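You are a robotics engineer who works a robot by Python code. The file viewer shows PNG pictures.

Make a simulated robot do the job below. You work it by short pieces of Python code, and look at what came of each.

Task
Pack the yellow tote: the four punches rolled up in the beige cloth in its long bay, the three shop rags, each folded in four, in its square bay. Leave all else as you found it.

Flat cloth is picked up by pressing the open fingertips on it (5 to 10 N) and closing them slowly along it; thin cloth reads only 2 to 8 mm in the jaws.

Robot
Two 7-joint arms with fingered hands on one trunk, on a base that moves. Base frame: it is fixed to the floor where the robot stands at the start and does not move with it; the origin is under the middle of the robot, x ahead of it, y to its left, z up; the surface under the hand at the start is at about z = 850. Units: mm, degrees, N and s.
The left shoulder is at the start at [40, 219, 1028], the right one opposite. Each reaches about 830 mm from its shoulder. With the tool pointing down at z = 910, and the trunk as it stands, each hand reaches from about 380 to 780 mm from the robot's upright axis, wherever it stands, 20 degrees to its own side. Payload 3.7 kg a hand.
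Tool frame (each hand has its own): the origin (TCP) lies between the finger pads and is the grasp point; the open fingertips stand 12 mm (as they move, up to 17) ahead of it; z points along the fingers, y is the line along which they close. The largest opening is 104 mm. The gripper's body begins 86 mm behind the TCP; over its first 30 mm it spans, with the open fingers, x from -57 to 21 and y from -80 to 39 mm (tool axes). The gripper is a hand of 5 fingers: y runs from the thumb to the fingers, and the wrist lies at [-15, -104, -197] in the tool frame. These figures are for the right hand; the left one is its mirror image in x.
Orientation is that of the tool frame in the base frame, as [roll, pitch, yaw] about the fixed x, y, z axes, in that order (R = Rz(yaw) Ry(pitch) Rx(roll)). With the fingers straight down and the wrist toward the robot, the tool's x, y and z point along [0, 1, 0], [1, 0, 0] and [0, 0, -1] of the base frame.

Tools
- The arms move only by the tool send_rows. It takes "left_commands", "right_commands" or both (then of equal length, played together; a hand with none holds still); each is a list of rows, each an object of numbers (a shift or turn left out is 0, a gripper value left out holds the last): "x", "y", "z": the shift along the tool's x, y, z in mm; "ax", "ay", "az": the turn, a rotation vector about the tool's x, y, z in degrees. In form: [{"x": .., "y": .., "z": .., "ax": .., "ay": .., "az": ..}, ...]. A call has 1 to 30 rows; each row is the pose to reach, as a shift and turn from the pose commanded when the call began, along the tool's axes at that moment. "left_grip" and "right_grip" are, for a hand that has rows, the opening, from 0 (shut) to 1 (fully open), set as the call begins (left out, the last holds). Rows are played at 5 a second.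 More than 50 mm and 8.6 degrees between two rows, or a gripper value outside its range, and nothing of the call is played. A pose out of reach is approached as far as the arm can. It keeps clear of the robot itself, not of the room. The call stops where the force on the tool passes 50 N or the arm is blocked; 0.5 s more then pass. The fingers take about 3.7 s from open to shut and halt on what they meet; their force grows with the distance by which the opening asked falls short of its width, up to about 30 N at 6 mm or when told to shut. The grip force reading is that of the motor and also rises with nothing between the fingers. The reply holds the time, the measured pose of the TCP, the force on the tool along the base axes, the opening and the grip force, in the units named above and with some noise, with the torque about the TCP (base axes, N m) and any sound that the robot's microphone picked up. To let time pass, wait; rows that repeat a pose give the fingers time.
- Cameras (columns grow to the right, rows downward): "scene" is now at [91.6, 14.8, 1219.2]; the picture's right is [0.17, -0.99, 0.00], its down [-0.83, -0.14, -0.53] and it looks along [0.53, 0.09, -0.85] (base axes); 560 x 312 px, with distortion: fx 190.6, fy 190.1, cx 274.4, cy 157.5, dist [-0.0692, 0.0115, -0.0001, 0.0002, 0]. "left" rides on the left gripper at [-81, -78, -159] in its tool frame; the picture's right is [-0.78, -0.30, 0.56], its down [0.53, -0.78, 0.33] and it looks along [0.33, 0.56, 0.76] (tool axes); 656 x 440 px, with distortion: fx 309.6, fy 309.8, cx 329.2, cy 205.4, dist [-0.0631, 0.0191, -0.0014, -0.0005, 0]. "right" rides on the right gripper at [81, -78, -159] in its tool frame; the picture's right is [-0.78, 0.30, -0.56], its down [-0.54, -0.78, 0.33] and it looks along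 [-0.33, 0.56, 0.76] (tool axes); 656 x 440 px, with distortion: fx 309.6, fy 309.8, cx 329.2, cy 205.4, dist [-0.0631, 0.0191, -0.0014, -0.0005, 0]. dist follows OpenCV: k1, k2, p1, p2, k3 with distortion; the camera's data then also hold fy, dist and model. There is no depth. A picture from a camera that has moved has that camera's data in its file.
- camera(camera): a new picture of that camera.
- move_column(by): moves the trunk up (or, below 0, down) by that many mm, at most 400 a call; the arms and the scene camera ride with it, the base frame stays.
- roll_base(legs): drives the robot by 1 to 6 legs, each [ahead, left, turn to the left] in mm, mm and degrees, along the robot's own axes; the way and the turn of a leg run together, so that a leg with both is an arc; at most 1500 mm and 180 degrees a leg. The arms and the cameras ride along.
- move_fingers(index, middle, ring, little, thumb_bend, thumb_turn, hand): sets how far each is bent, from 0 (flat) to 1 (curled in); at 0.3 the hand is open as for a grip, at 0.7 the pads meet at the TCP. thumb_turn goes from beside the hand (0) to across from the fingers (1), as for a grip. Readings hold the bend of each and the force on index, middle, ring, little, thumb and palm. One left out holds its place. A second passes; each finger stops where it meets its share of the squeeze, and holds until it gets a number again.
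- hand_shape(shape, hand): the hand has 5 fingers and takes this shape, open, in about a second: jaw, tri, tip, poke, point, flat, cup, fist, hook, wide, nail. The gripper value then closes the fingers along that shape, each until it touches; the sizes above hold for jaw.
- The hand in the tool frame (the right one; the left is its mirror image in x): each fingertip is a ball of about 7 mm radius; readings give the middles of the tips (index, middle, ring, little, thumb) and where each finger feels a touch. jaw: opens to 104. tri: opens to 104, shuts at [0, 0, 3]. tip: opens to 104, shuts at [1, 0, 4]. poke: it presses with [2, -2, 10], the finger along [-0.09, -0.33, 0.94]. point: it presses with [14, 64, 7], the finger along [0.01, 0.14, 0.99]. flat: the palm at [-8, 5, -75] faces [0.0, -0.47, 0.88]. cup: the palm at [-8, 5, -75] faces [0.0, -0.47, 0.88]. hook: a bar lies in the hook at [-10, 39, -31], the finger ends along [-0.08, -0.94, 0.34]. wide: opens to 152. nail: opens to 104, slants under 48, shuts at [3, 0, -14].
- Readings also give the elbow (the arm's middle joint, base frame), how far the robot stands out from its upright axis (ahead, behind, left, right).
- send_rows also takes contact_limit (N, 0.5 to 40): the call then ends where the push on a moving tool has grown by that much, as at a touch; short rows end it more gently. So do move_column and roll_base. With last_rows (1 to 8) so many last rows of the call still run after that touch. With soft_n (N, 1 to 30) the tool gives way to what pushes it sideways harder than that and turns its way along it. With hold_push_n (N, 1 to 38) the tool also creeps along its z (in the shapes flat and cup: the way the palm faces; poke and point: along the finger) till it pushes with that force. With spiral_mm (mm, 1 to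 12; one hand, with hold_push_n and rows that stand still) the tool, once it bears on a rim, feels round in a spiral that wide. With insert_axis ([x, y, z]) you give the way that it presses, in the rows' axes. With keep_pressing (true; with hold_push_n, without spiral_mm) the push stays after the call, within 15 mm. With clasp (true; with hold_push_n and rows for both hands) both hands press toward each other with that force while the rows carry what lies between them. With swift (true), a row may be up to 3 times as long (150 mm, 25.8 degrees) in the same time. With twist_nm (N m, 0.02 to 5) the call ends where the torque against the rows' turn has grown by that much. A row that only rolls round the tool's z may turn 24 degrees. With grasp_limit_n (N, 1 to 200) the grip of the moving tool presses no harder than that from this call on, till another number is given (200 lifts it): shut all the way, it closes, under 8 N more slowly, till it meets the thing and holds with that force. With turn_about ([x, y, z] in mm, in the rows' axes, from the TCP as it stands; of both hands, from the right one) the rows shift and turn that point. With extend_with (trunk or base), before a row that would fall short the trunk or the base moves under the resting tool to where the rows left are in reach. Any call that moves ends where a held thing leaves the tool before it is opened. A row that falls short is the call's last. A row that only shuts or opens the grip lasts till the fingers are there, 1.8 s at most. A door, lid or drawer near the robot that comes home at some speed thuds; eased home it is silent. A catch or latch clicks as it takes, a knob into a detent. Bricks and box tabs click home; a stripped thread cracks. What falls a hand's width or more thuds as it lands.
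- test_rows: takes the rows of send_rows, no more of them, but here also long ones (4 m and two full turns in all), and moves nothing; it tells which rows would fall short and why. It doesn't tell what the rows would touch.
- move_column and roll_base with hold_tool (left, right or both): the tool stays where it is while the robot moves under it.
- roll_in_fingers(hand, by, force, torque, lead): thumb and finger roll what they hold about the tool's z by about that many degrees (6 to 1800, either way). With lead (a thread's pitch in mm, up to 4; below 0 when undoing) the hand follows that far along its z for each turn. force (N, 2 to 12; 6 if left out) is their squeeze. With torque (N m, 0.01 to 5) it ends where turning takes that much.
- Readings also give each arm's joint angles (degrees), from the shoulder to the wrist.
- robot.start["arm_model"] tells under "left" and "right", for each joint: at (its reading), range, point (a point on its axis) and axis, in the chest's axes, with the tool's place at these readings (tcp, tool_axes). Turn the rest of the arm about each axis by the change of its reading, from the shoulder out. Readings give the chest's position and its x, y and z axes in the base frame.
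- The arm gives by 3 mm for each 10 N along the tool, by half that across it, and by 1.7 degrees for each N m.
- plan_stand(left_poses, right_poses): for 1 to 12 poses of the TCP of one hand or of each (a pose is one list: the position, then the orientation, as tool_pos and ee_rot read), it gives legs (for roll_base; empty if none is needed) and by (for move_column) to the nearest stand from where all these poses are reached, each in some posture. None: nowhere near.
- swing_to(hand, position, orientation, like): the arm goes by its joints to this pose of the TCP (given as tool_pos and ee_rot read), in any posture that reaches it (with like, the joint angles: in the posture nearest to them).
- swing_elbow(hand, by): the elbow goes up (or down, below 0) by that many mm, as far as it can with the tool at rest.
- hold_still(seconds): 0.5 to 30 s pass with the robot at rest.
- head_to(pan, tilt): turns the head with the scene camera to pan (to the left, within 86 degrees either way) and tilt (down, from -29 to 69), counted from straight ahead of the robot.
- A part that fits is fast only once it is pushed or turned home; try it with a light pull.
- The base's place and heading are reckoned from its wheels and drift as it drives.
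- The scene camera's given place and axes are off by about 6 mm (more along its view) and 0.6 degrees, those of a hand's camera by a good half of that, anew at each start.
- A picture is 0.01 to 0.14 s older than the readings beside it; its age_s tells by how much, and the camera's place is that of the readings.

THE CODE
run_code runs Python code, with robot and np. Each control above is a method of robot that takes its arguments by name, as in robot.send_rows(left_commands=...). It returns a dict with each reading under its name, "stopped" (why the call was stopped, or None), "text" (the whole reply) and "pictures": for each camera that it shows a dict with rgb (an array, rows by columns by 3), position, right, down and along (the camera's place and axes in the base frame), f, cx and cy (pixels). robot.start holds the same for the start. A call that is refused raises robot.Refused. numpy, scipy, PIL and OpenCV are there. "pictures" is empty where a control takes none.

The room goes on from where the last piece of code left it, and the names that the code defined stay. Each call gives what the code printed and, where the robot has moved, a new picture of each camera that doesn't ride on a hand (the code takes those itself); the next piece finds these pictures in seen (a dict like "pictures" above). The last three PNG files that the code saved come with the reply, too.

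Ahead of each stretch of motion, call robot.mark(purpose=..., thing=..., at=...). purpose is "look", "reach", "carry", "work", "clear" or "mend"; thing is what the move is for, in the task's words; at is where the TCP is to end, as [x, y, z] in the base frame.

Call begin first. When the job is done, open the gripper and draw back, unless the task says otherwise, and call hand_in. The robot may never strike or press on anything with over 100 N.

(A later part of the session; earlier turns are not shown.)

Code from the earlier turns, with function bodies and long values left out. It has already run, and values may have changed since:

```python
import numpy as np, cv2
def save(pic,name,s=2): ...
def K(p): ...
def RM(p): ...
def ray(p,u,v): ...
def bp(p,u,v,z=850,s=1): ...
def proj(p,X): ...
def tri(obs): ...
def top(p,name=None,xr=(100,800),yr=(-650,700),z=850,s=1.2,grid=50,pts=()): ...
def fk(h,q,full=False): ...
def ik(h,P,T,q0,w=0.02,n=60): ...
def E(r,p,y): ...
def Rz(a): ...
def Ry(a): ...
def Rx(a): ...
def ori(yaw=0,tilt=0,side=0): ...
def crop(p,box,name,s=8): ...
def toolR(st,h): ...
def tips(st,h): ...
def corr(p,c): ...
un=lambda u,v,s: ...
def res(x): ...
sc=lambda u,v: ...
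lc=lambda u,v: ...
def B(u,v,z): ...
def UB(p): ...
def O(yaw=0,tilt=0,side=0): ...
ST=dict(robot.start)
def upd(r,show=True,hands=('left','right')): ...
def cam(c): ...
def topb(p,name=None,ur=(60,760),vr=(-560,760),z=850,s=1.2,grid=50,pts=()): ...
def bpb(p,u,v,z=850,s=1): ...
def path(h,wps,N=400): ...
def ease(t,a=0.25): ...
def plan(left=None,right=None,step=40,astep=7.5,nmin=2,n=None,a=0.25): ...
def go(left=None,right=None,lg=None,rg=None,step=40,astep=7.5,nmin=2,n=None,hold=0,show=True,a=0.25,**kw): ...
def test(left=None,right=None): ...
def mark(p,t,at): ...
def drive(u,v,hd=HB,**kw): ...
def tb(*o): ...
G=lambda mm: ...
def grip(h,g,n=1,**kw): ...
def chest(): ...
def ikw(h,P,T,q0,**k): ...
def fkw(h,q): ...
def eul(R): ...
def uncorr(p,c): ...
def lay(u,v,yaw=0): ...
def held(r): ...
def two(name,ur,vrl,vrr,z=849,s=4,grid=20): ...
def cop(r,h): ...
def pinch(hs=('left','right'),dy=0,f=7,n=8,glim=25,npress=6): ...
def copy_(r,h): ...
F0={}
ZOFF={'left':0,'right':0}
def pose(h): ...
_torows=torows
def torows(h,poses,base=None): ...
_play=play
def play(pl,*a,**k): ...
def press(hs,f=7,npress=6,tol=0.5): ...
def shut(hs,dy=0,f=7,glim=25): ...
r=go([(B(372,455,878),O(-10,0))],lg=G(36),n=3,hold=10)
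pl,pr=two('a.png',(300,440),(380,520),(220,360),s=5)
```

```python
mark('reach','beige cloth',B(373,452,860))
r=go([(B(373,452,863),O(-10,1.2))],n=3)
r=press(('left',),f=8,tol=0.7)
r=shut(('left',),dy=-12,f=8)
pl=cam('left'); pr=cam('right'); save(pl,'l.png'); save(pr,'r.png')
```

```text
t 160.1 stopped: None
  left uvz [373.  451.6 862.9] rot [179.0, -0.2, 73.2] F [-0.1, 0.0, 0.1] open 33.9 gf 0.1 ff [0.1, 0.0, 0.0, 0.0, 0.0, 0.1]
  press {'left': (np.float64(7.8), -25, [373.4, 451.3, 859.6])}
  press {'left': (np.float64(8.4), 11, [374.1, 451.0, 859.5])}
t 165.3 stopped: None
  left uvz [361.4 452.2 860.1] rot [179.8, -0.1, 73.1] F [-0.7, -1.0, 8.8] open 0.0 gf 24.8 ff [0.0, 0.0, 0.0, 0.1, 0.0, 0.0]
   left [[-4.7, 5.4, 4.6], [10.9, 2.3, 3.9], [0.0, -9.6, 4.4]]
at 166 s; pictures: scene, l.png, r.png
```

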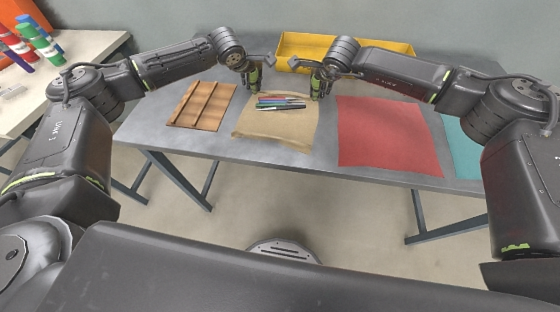

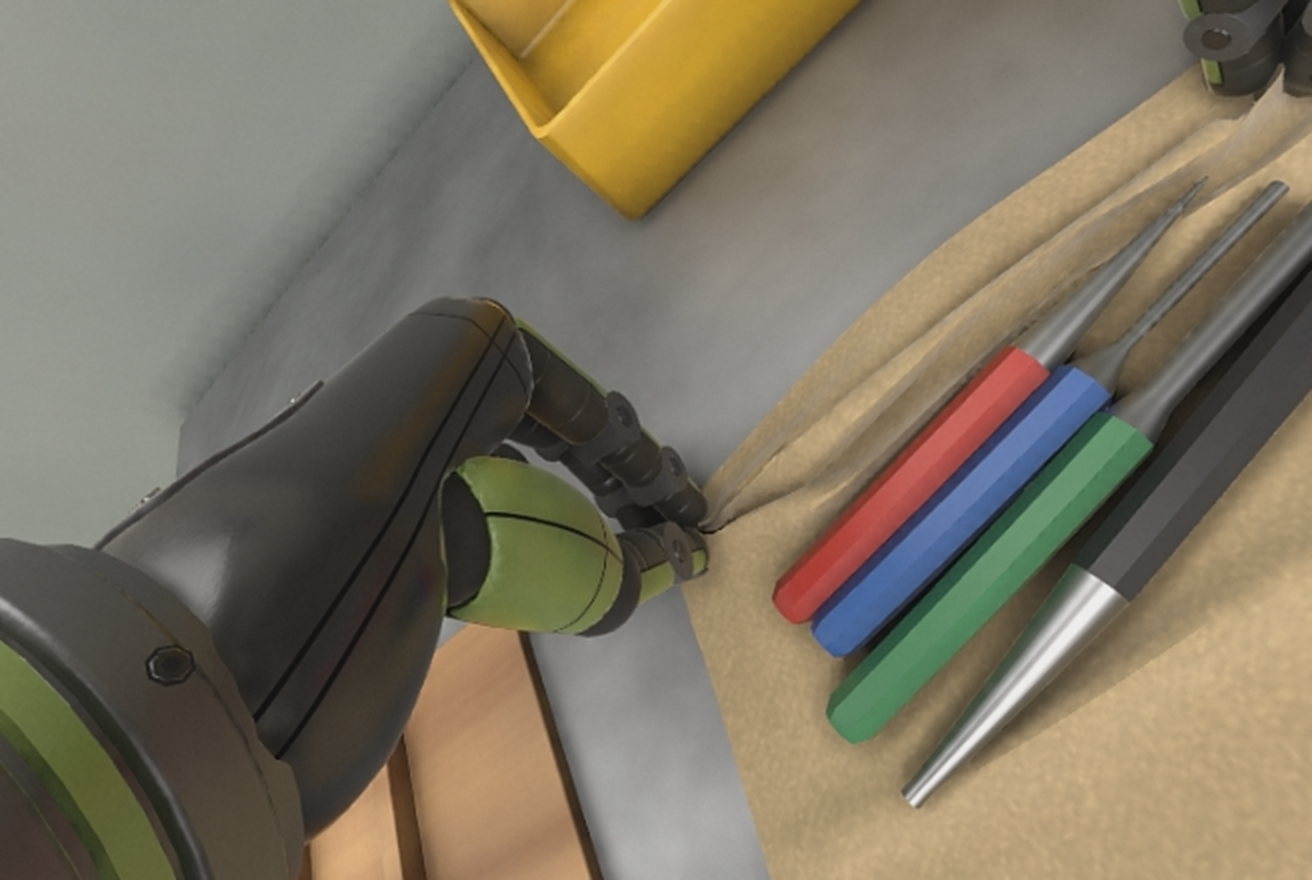

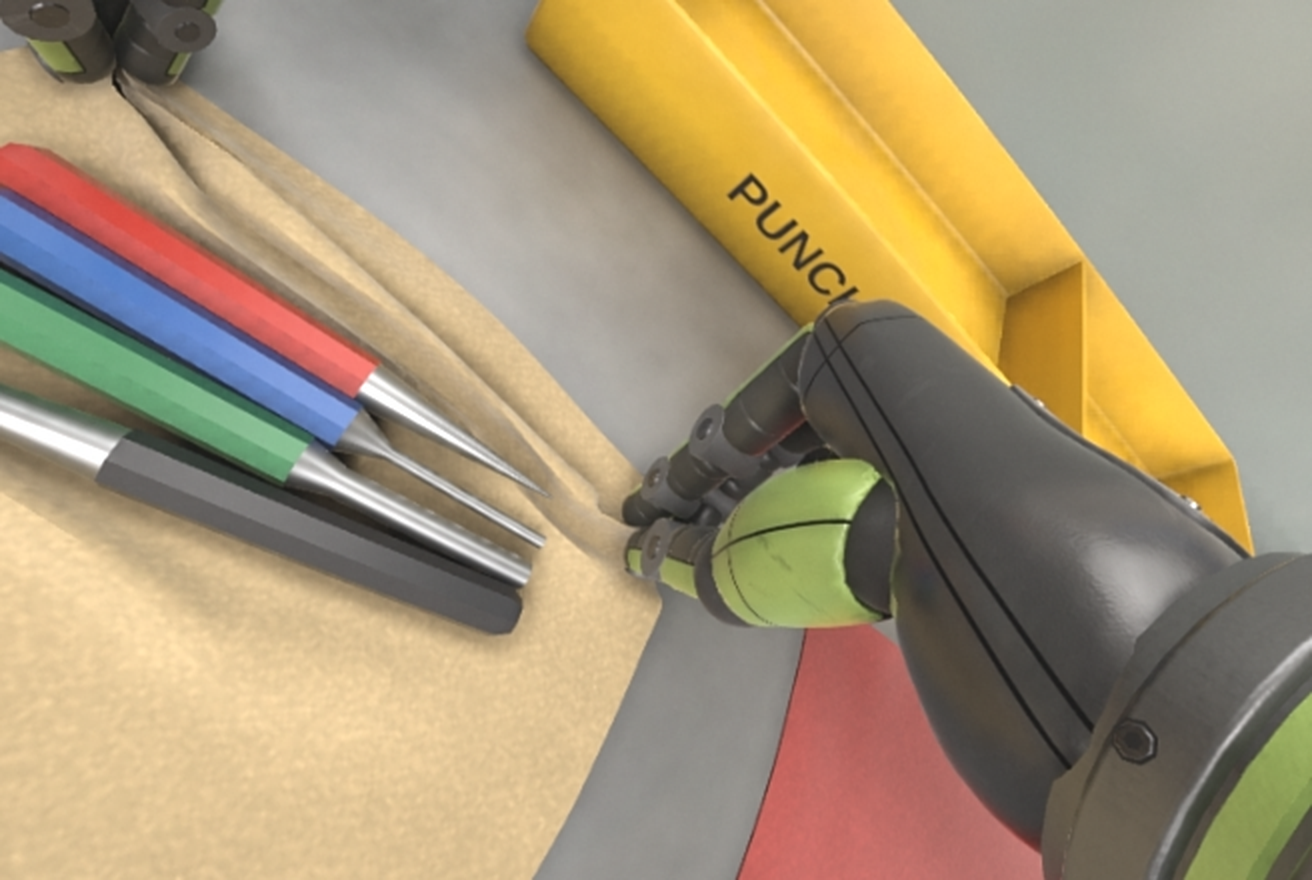

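```python
mark('work','beige cloth',B(305,452,885))
r=go([(B(352,452,882),O(-10,3)),(B(330,452,897),O(-10,10))],[(B(352,265,882),O(10,3)),(B(330,265,895),O(10,10))],step=9)
pl=cam('left'); pr=cam('right'); save(pl,'l.png'); save(pr,'r.png'); crop(cam('scene'),(215,60,335,155),'c.png',9)
```

```text
t 167.7 stopped: None
  left uvz [330.2 453.5 894.9] rot [170.7, 0.0, 73.7] F [-0.4, -1.1, -0.6] open 0.0 gf 25.5 ff [0.1, 0.0, 0.1, 0.1, 0.0, 0.0]
  right uvz [330.5 263.7 893.9] rot [170.6, 0.2, 93.2] F [0.2, 0.5, -0.6] open 0.0 gf 25.4 ff [0.0, 0.0, 0.1, 0.1, 0.0, 0.2]
at 168 s; pictures: scene, l.png, r.png, c.png
```

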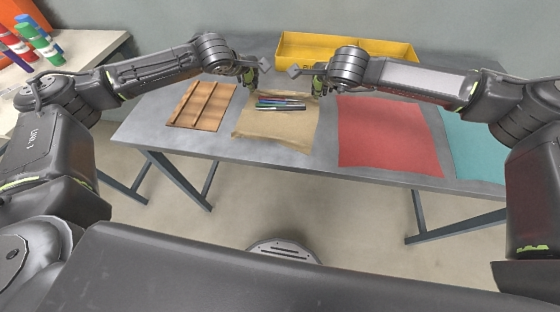

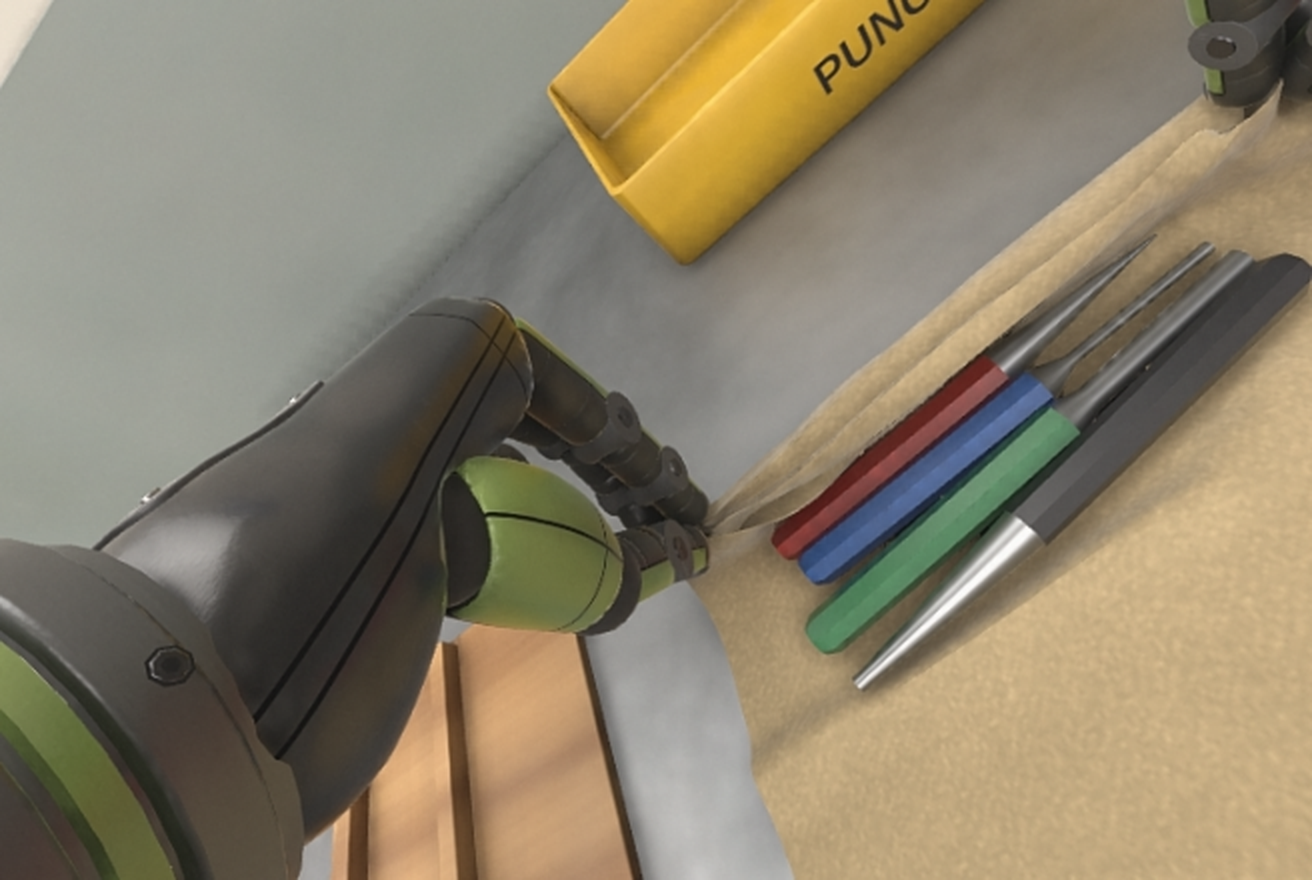

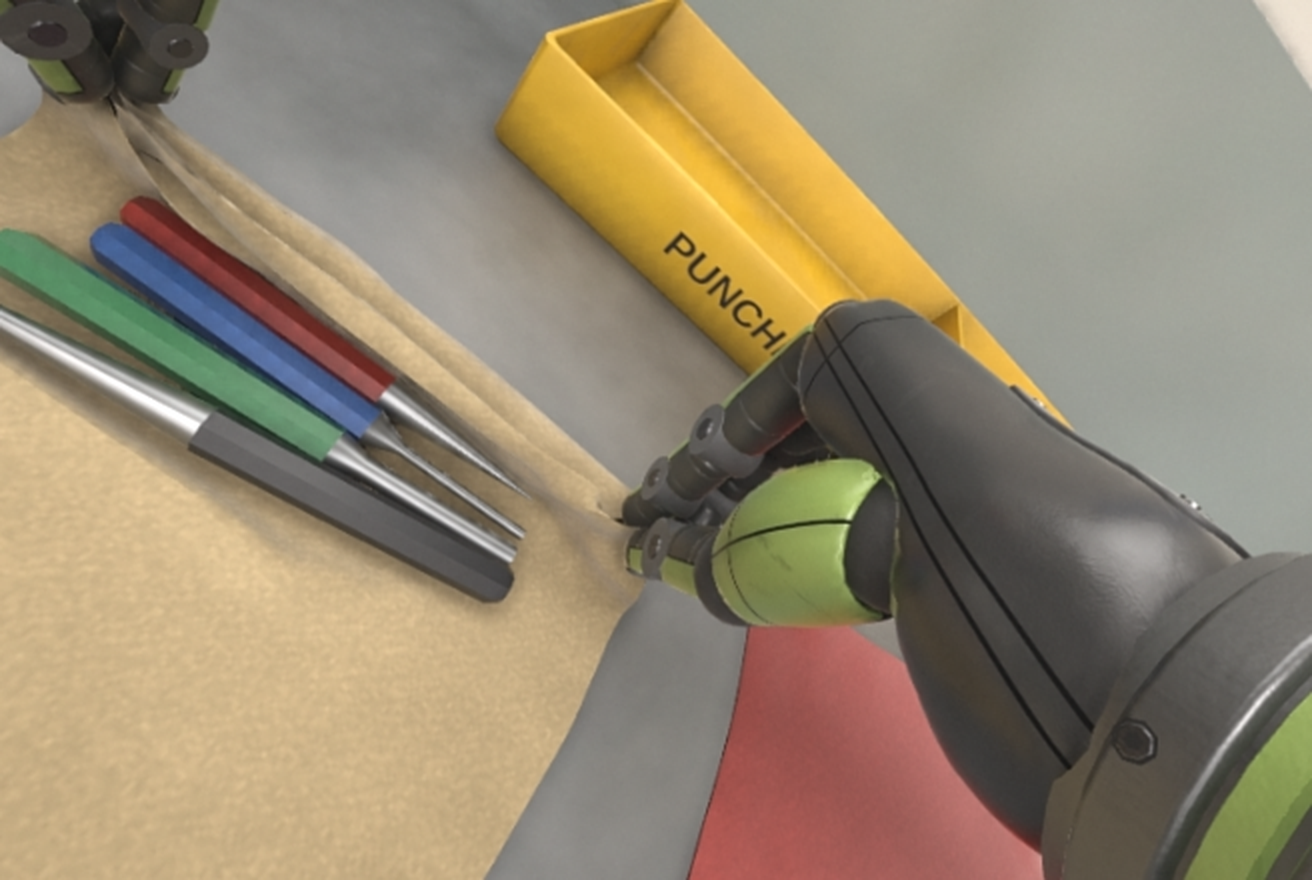

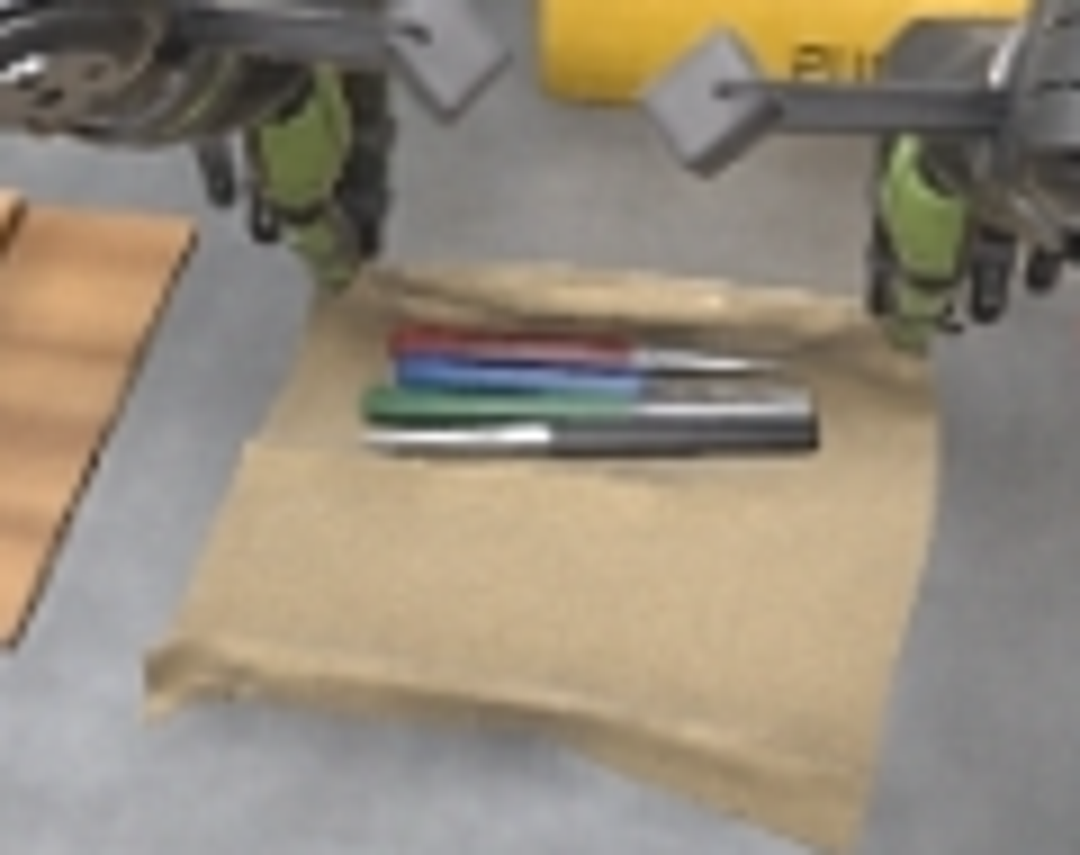

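```python
Lw=[(B(312,453,899),O(-10,18)),(B(290,453,889),O(-10,28))]; Rw=[(B(314,264,898),O(10,18)),(B(294,264,888),O(10,28))]
test(Lw,Rw)
r=go(Lw,Rw,step=9)
pl=cam('left'); pr=cam('right'); save(pl,'l.png'); save(pr,'r.png'); crop(cam('scene'),(215,60,335,155),'c.png',9)
```

```text
every row is in reach
left fingertips at the last pose, as now bent (base frame): [[344.0, 408.0, 888.0], [348.0, 422.0, 886.0], [349.0, 442.0, 889.0], [349.0, 458.0, 901.0], [335.0, 416.0, 882.0]]
right fingertips at the last pose, as now bent (base frame): [[329.0, 235.0, 886.0], [328.0, 218.0, 886.0], [325.0, 201.0, 887.0], [321.0, 185.0, 899.0], [319.0, 227.0, 882.0]]
t 170.3 stopped: None
  left uvz [290.4 453.1 890. ] rot [152.1, 0.3, 72.9] F [-0.7, -1.0, -0.6] open 0.0 gf 24.9 ff [0.0, 0.1, 0.0, 0.1, 0.0, 0.0]
  right uvz [294.1 264.6 887.9] rot [151.5, -0.1, 93.5] F [0.6, -0.3, -1.1] open 0.0 gf 25.4 ff [0.1, 0.0, 0.0, 0.1, 0.0, 0.1]
at 170 s; pictures: scene, l.png, r.png, c.png
```

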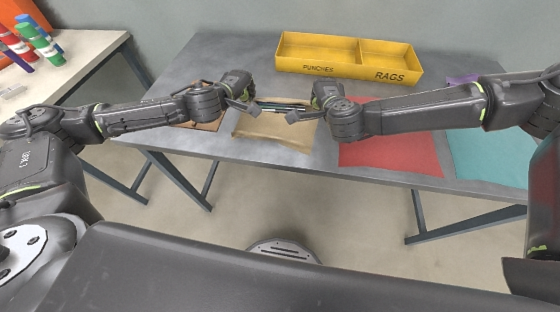

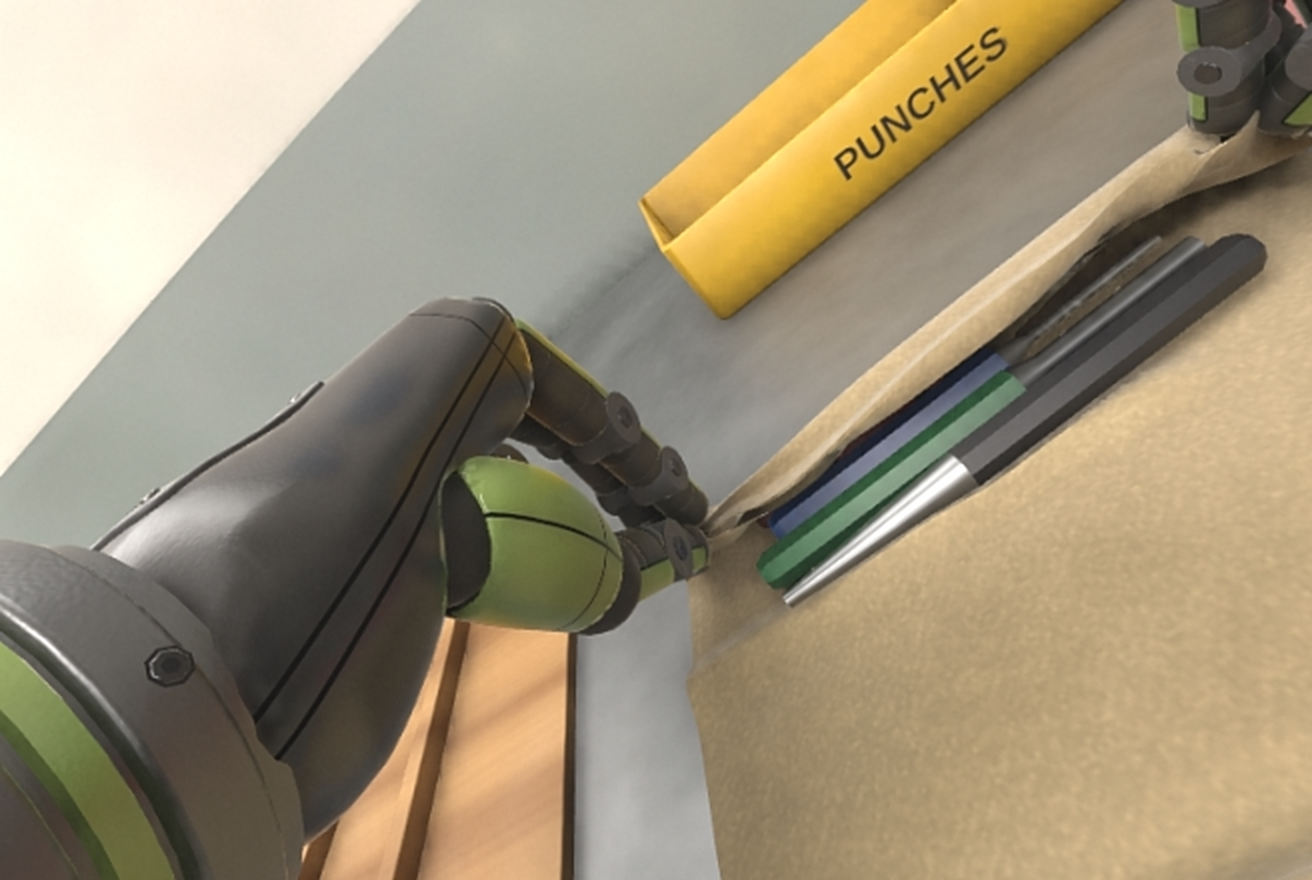

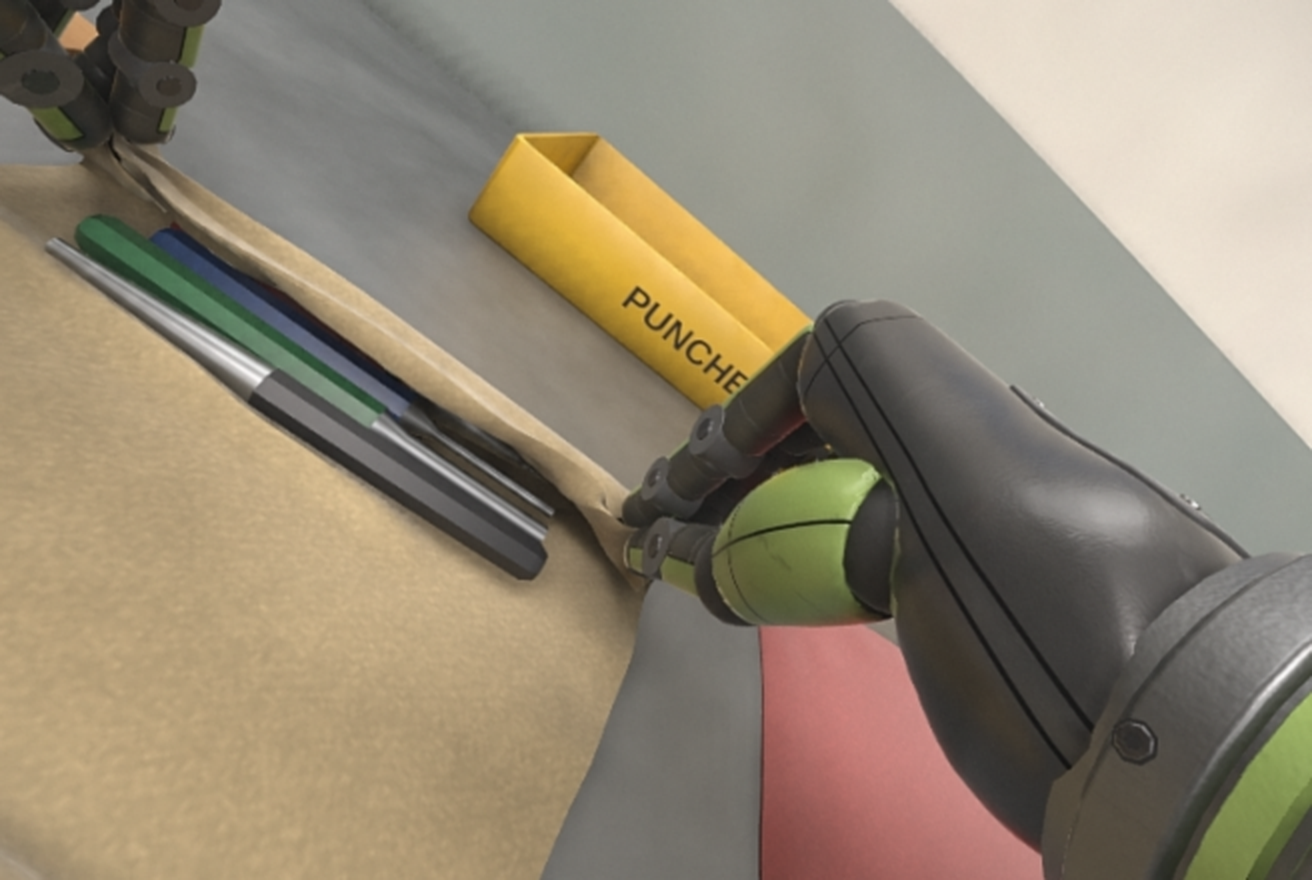

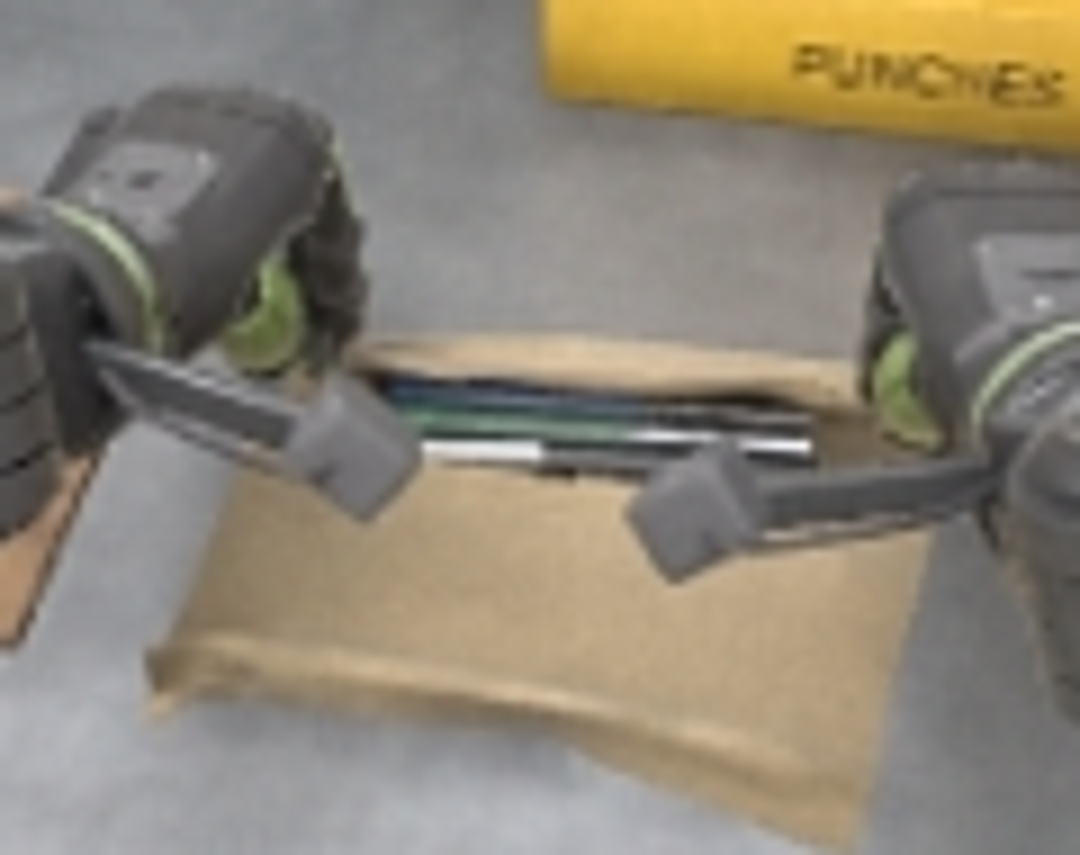

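```python
print('dark',bpb(pl,790,599,856,2),bpb(pl,1255,250,856,2),bpb(pr,50,245,856,2),bpb(pr,535,567,856,2))
r=go([(B(293,453,914),O(-10,26))],[(B(296,264,912),O(10,26))],step=8)
pl=cam('left'); pr=cam('right'); save(pl,'l.png'); save(pr,'r.png')
```

```text
dark [269.5 435.7 856. ] [272.3 278.2 856. ] [271.8 441.5 856. ] [281.9 287.2 856. ]
t 171.7 stopped: None
  left uvz [292.6 452.8 912.7] rot [154.0, -0.2, 73.4] F [-0.9, -1.0, -1.2] open 0.0 gf 25.0 ff [0.0, 0.1, 0.1, 0.0, 0.0, 0.1]
  right uvz [295.4 263.7 912.2] rot [154.0, 0.0, 93.4] F [0.4, -0.1, -1.4] open 0.0 gf 25.0 ff [0.1, 0.0, 0.1, 0.0, 0.0, 0.0]
at 173 s; pictures: scene, l.png, r.png
```

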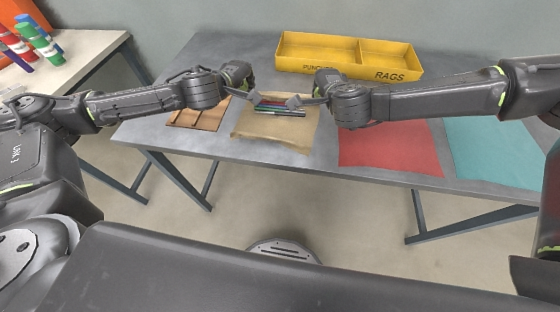

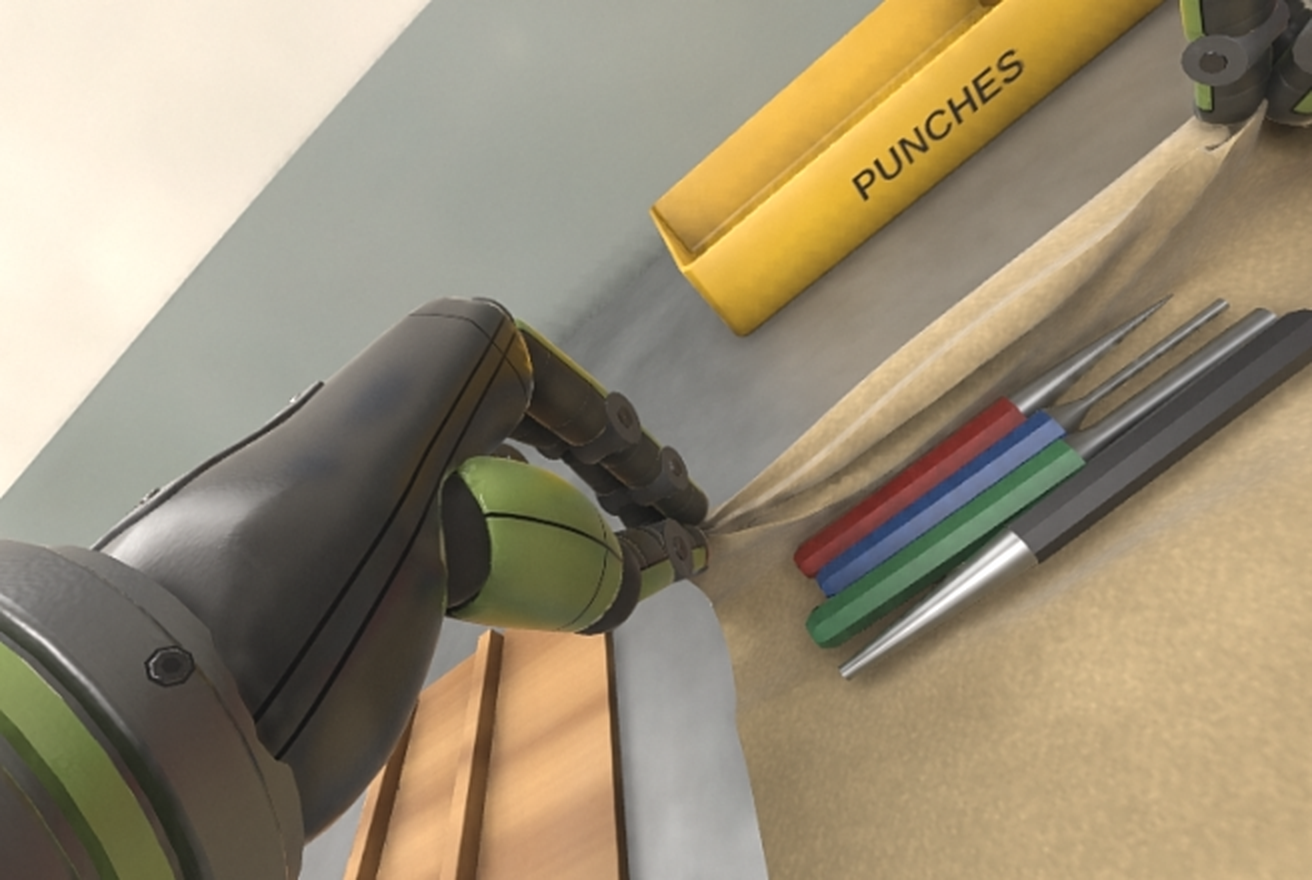

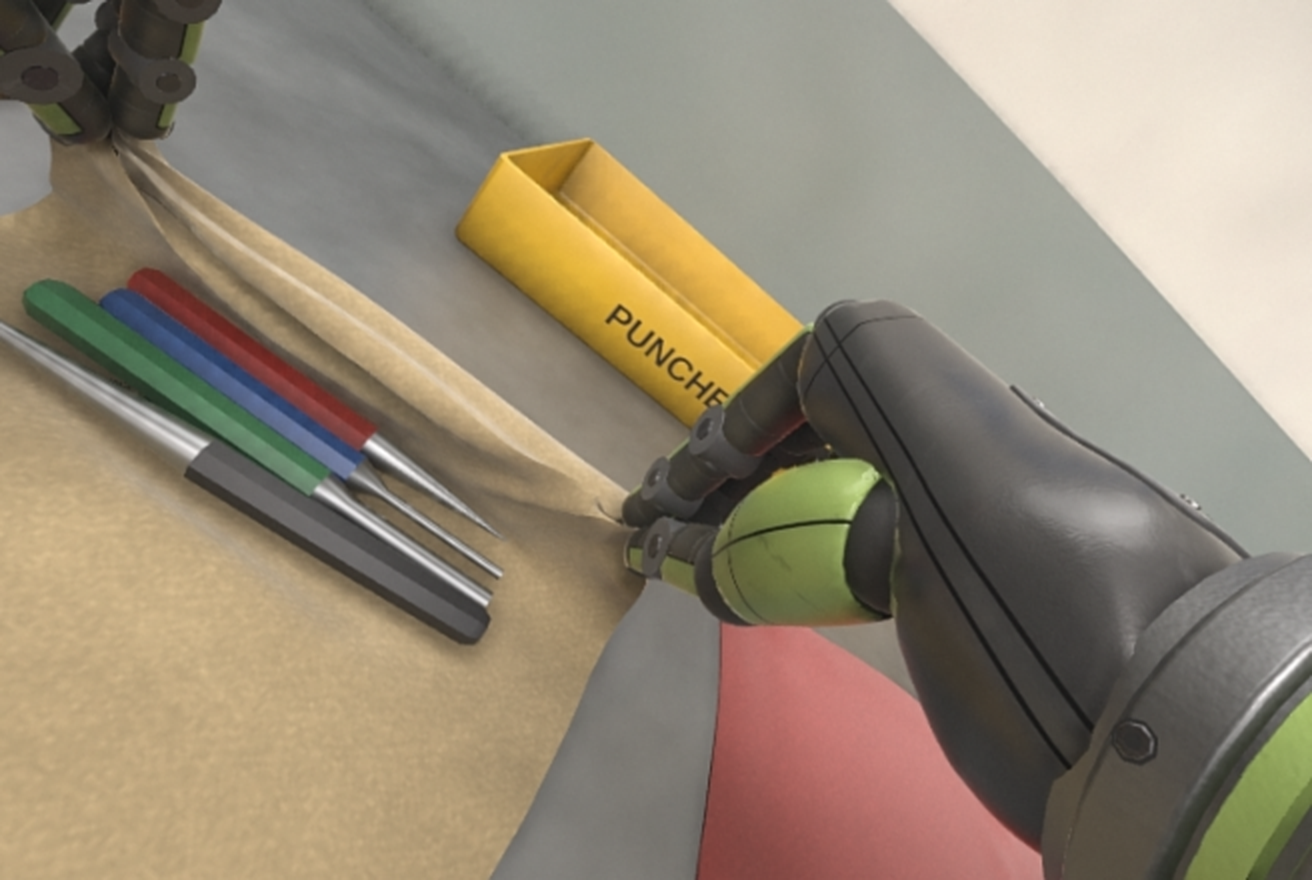

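```python
print('dark',bpb(pl,845,672,856,2),bpb(pr,477,634,856,2),'red',bpb(pl,803,561,856,2),bpb(pr,502,540,856,2))
mark('work','beige cloth',B(258,454,877))
r=go([(B(272,453.5,900),O(-10,28)),(B(254,454,877),O(-10,32))],[(B(275,264,899),O(10,28)),(B(258,264,876),O(10,32))],step=9)
pl=cam('left'); pr=cam('right'); save(pl,'l.png'); save(pr,'r.png'); crop(cam('scene'),(215,60,335,165),'c.png',9)
```

```text
dark [256.7 436.8 856. ] [269.4 286.8 856. ] red [303.  432.1 856. ] [308.  295.1 856. ]
t 176.0 stopped: None
  left uvz [254.1 453.6 877.6] rot [147.8, -0.1, 73.5] F [-0.8, -1.4, -0.1] open 0.0 gf 25.1 ff [0.0, 0.1, 0.1, 0.1, 0.0, 0.0]
  right uvz [257.9 264.5 876.5] rot [148.4, 0.3, 92.7] F [0.8, 0.4, -1.2] open 0.0 gf 25.1 ff [0.0, 0.0, 0.0, 0.0, 0.0, 0.0]
at 178 s; pictures: scene, l.png, r.png, c.png
```

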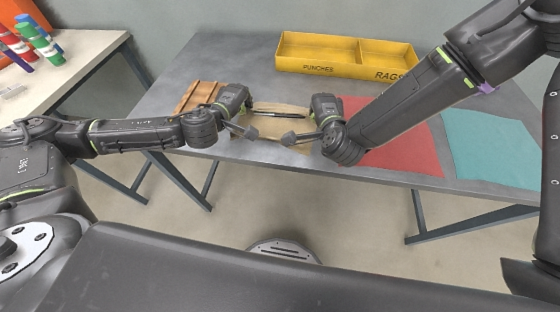

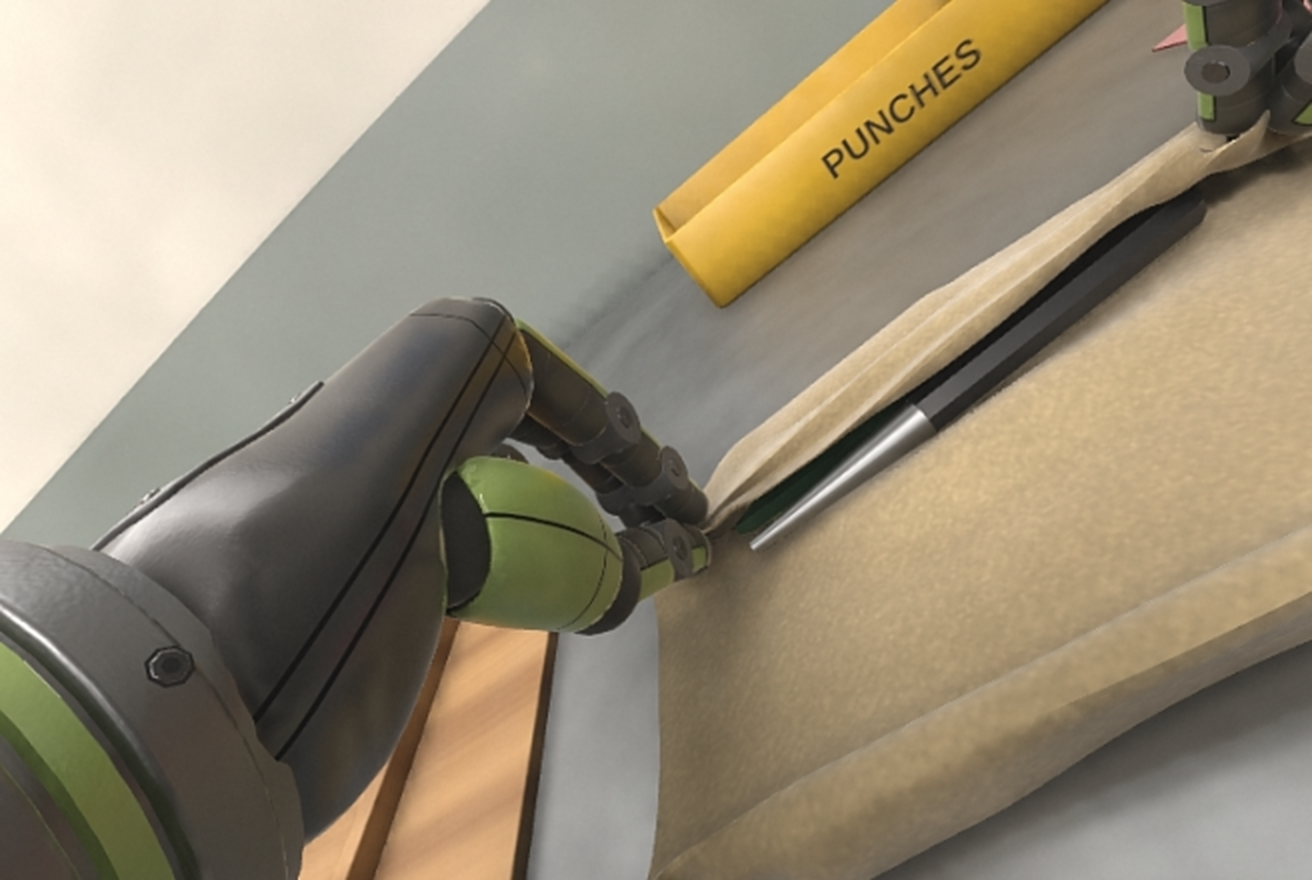

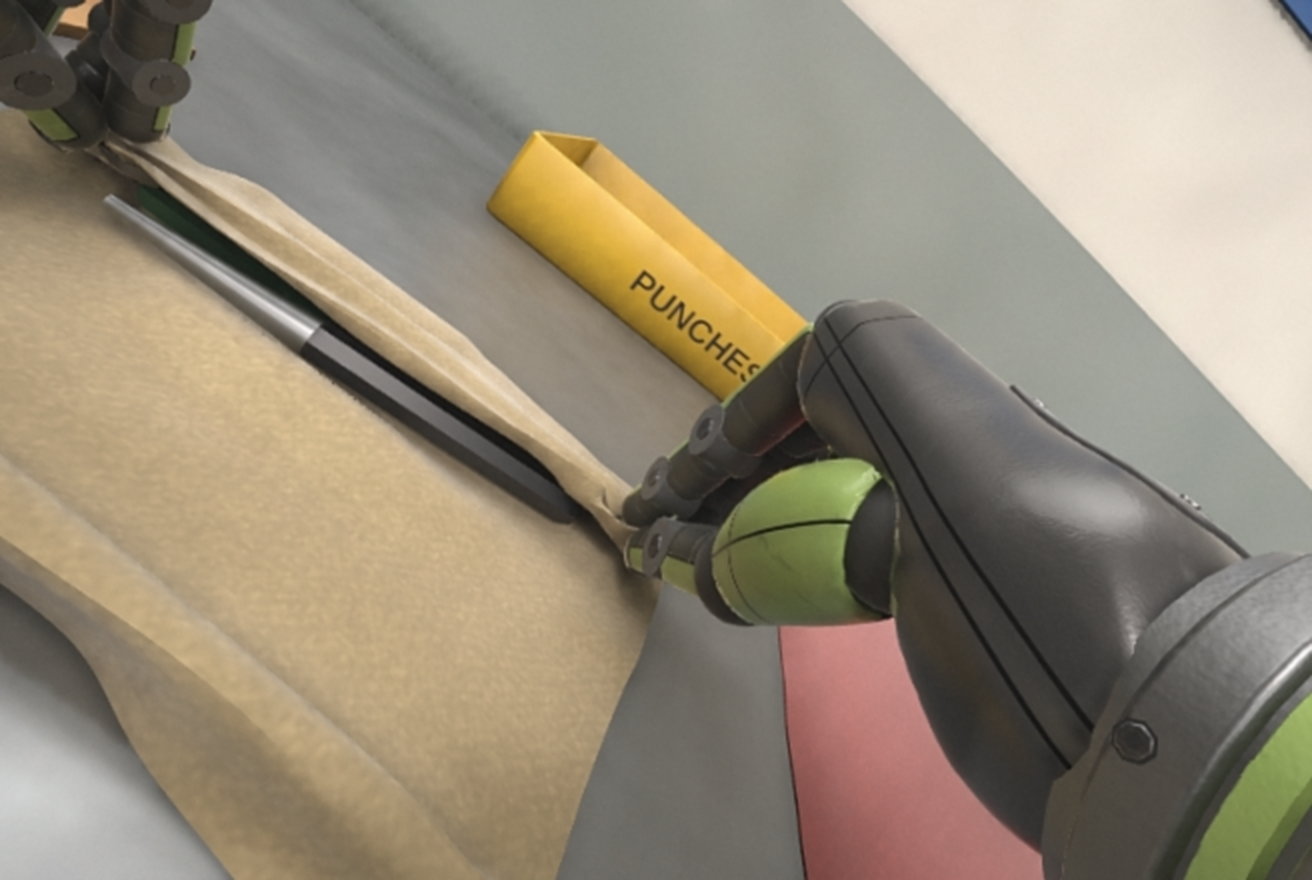

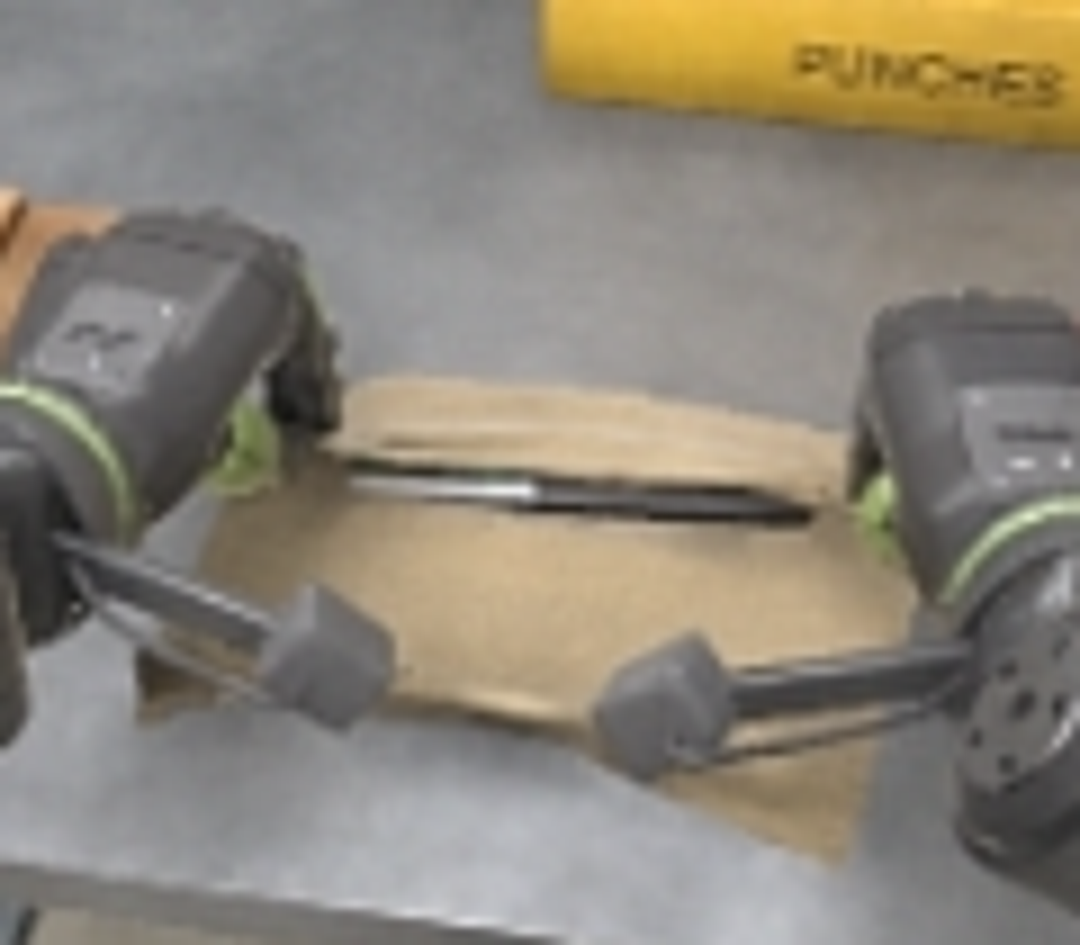

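```python
mark('clear','beige cloth',B(240,458,905))
r=go([(B(252,455,878),O(-10,30))],[(B(256,263,877),O(10,30))],lg=G(34),rg=G(34),n=2,hold=4)
r=go([(B(246,457,890),O(-10,18)),(B(232,460,905),O(-10,4))],[(B(250,262,889),O(10,18)),(B(234,263,905),O(10,4))],step=15,astep=6)
print(r['left_joint angles'],r['right_joint angles'])
pl=cam('left'); pr=cam('right'); save(pl,'l.png'); save(pr,'r.png'); topb(pr,'b.png',ur=(90,350),vr=(220,520),z=858,s=4,grid=20)
```

```text
t 179.3 stopped: None
  left uvz [252.  455.6 877.9] rot [149.7, 0.3, 73.1] F [-1.2, -0.6, -0.6] open 35.0 gf 0.0 ff [0.1, 0.0, 0.1, 0.0, 0.0, 0.1]
  right uvz [256.  262.7 877. ] rot [149.9, -0.1, 93.8] F [0.2, -0.7, -1.0] open 34.2 gf 0.1 ff [0.0, 0.0, 0.0, 0.0, 0.1, 0.1]
t 181.0 stopped: None
  left uvz [232.5 460.  905.1] rot [176.0, -0.1, 73.4] F [-0.3, -0.2, -0.2] open 35.0 gf 0.1 ff [0.0, 0.0, 0.0, 0.0, 0.0, 0.0]
  right uvz [234.  263.3 904.4] rot [175.7, -0.3, 93.2] F [-0.2, -0.1, -0.3] open 34.2 gf 0.0 ff [0.1, 0.0, 0.1, 0.0, 0.0, 0.0]
[83.8, 55.2, -83.0, 124.0, 51.9, -73.3, 63.5] [126.7, 15.0, -132.2, 115.4, -119.7, 47.4, -74.9]
at 181 s; pictures: scene, l.png, r.png, b.png
```

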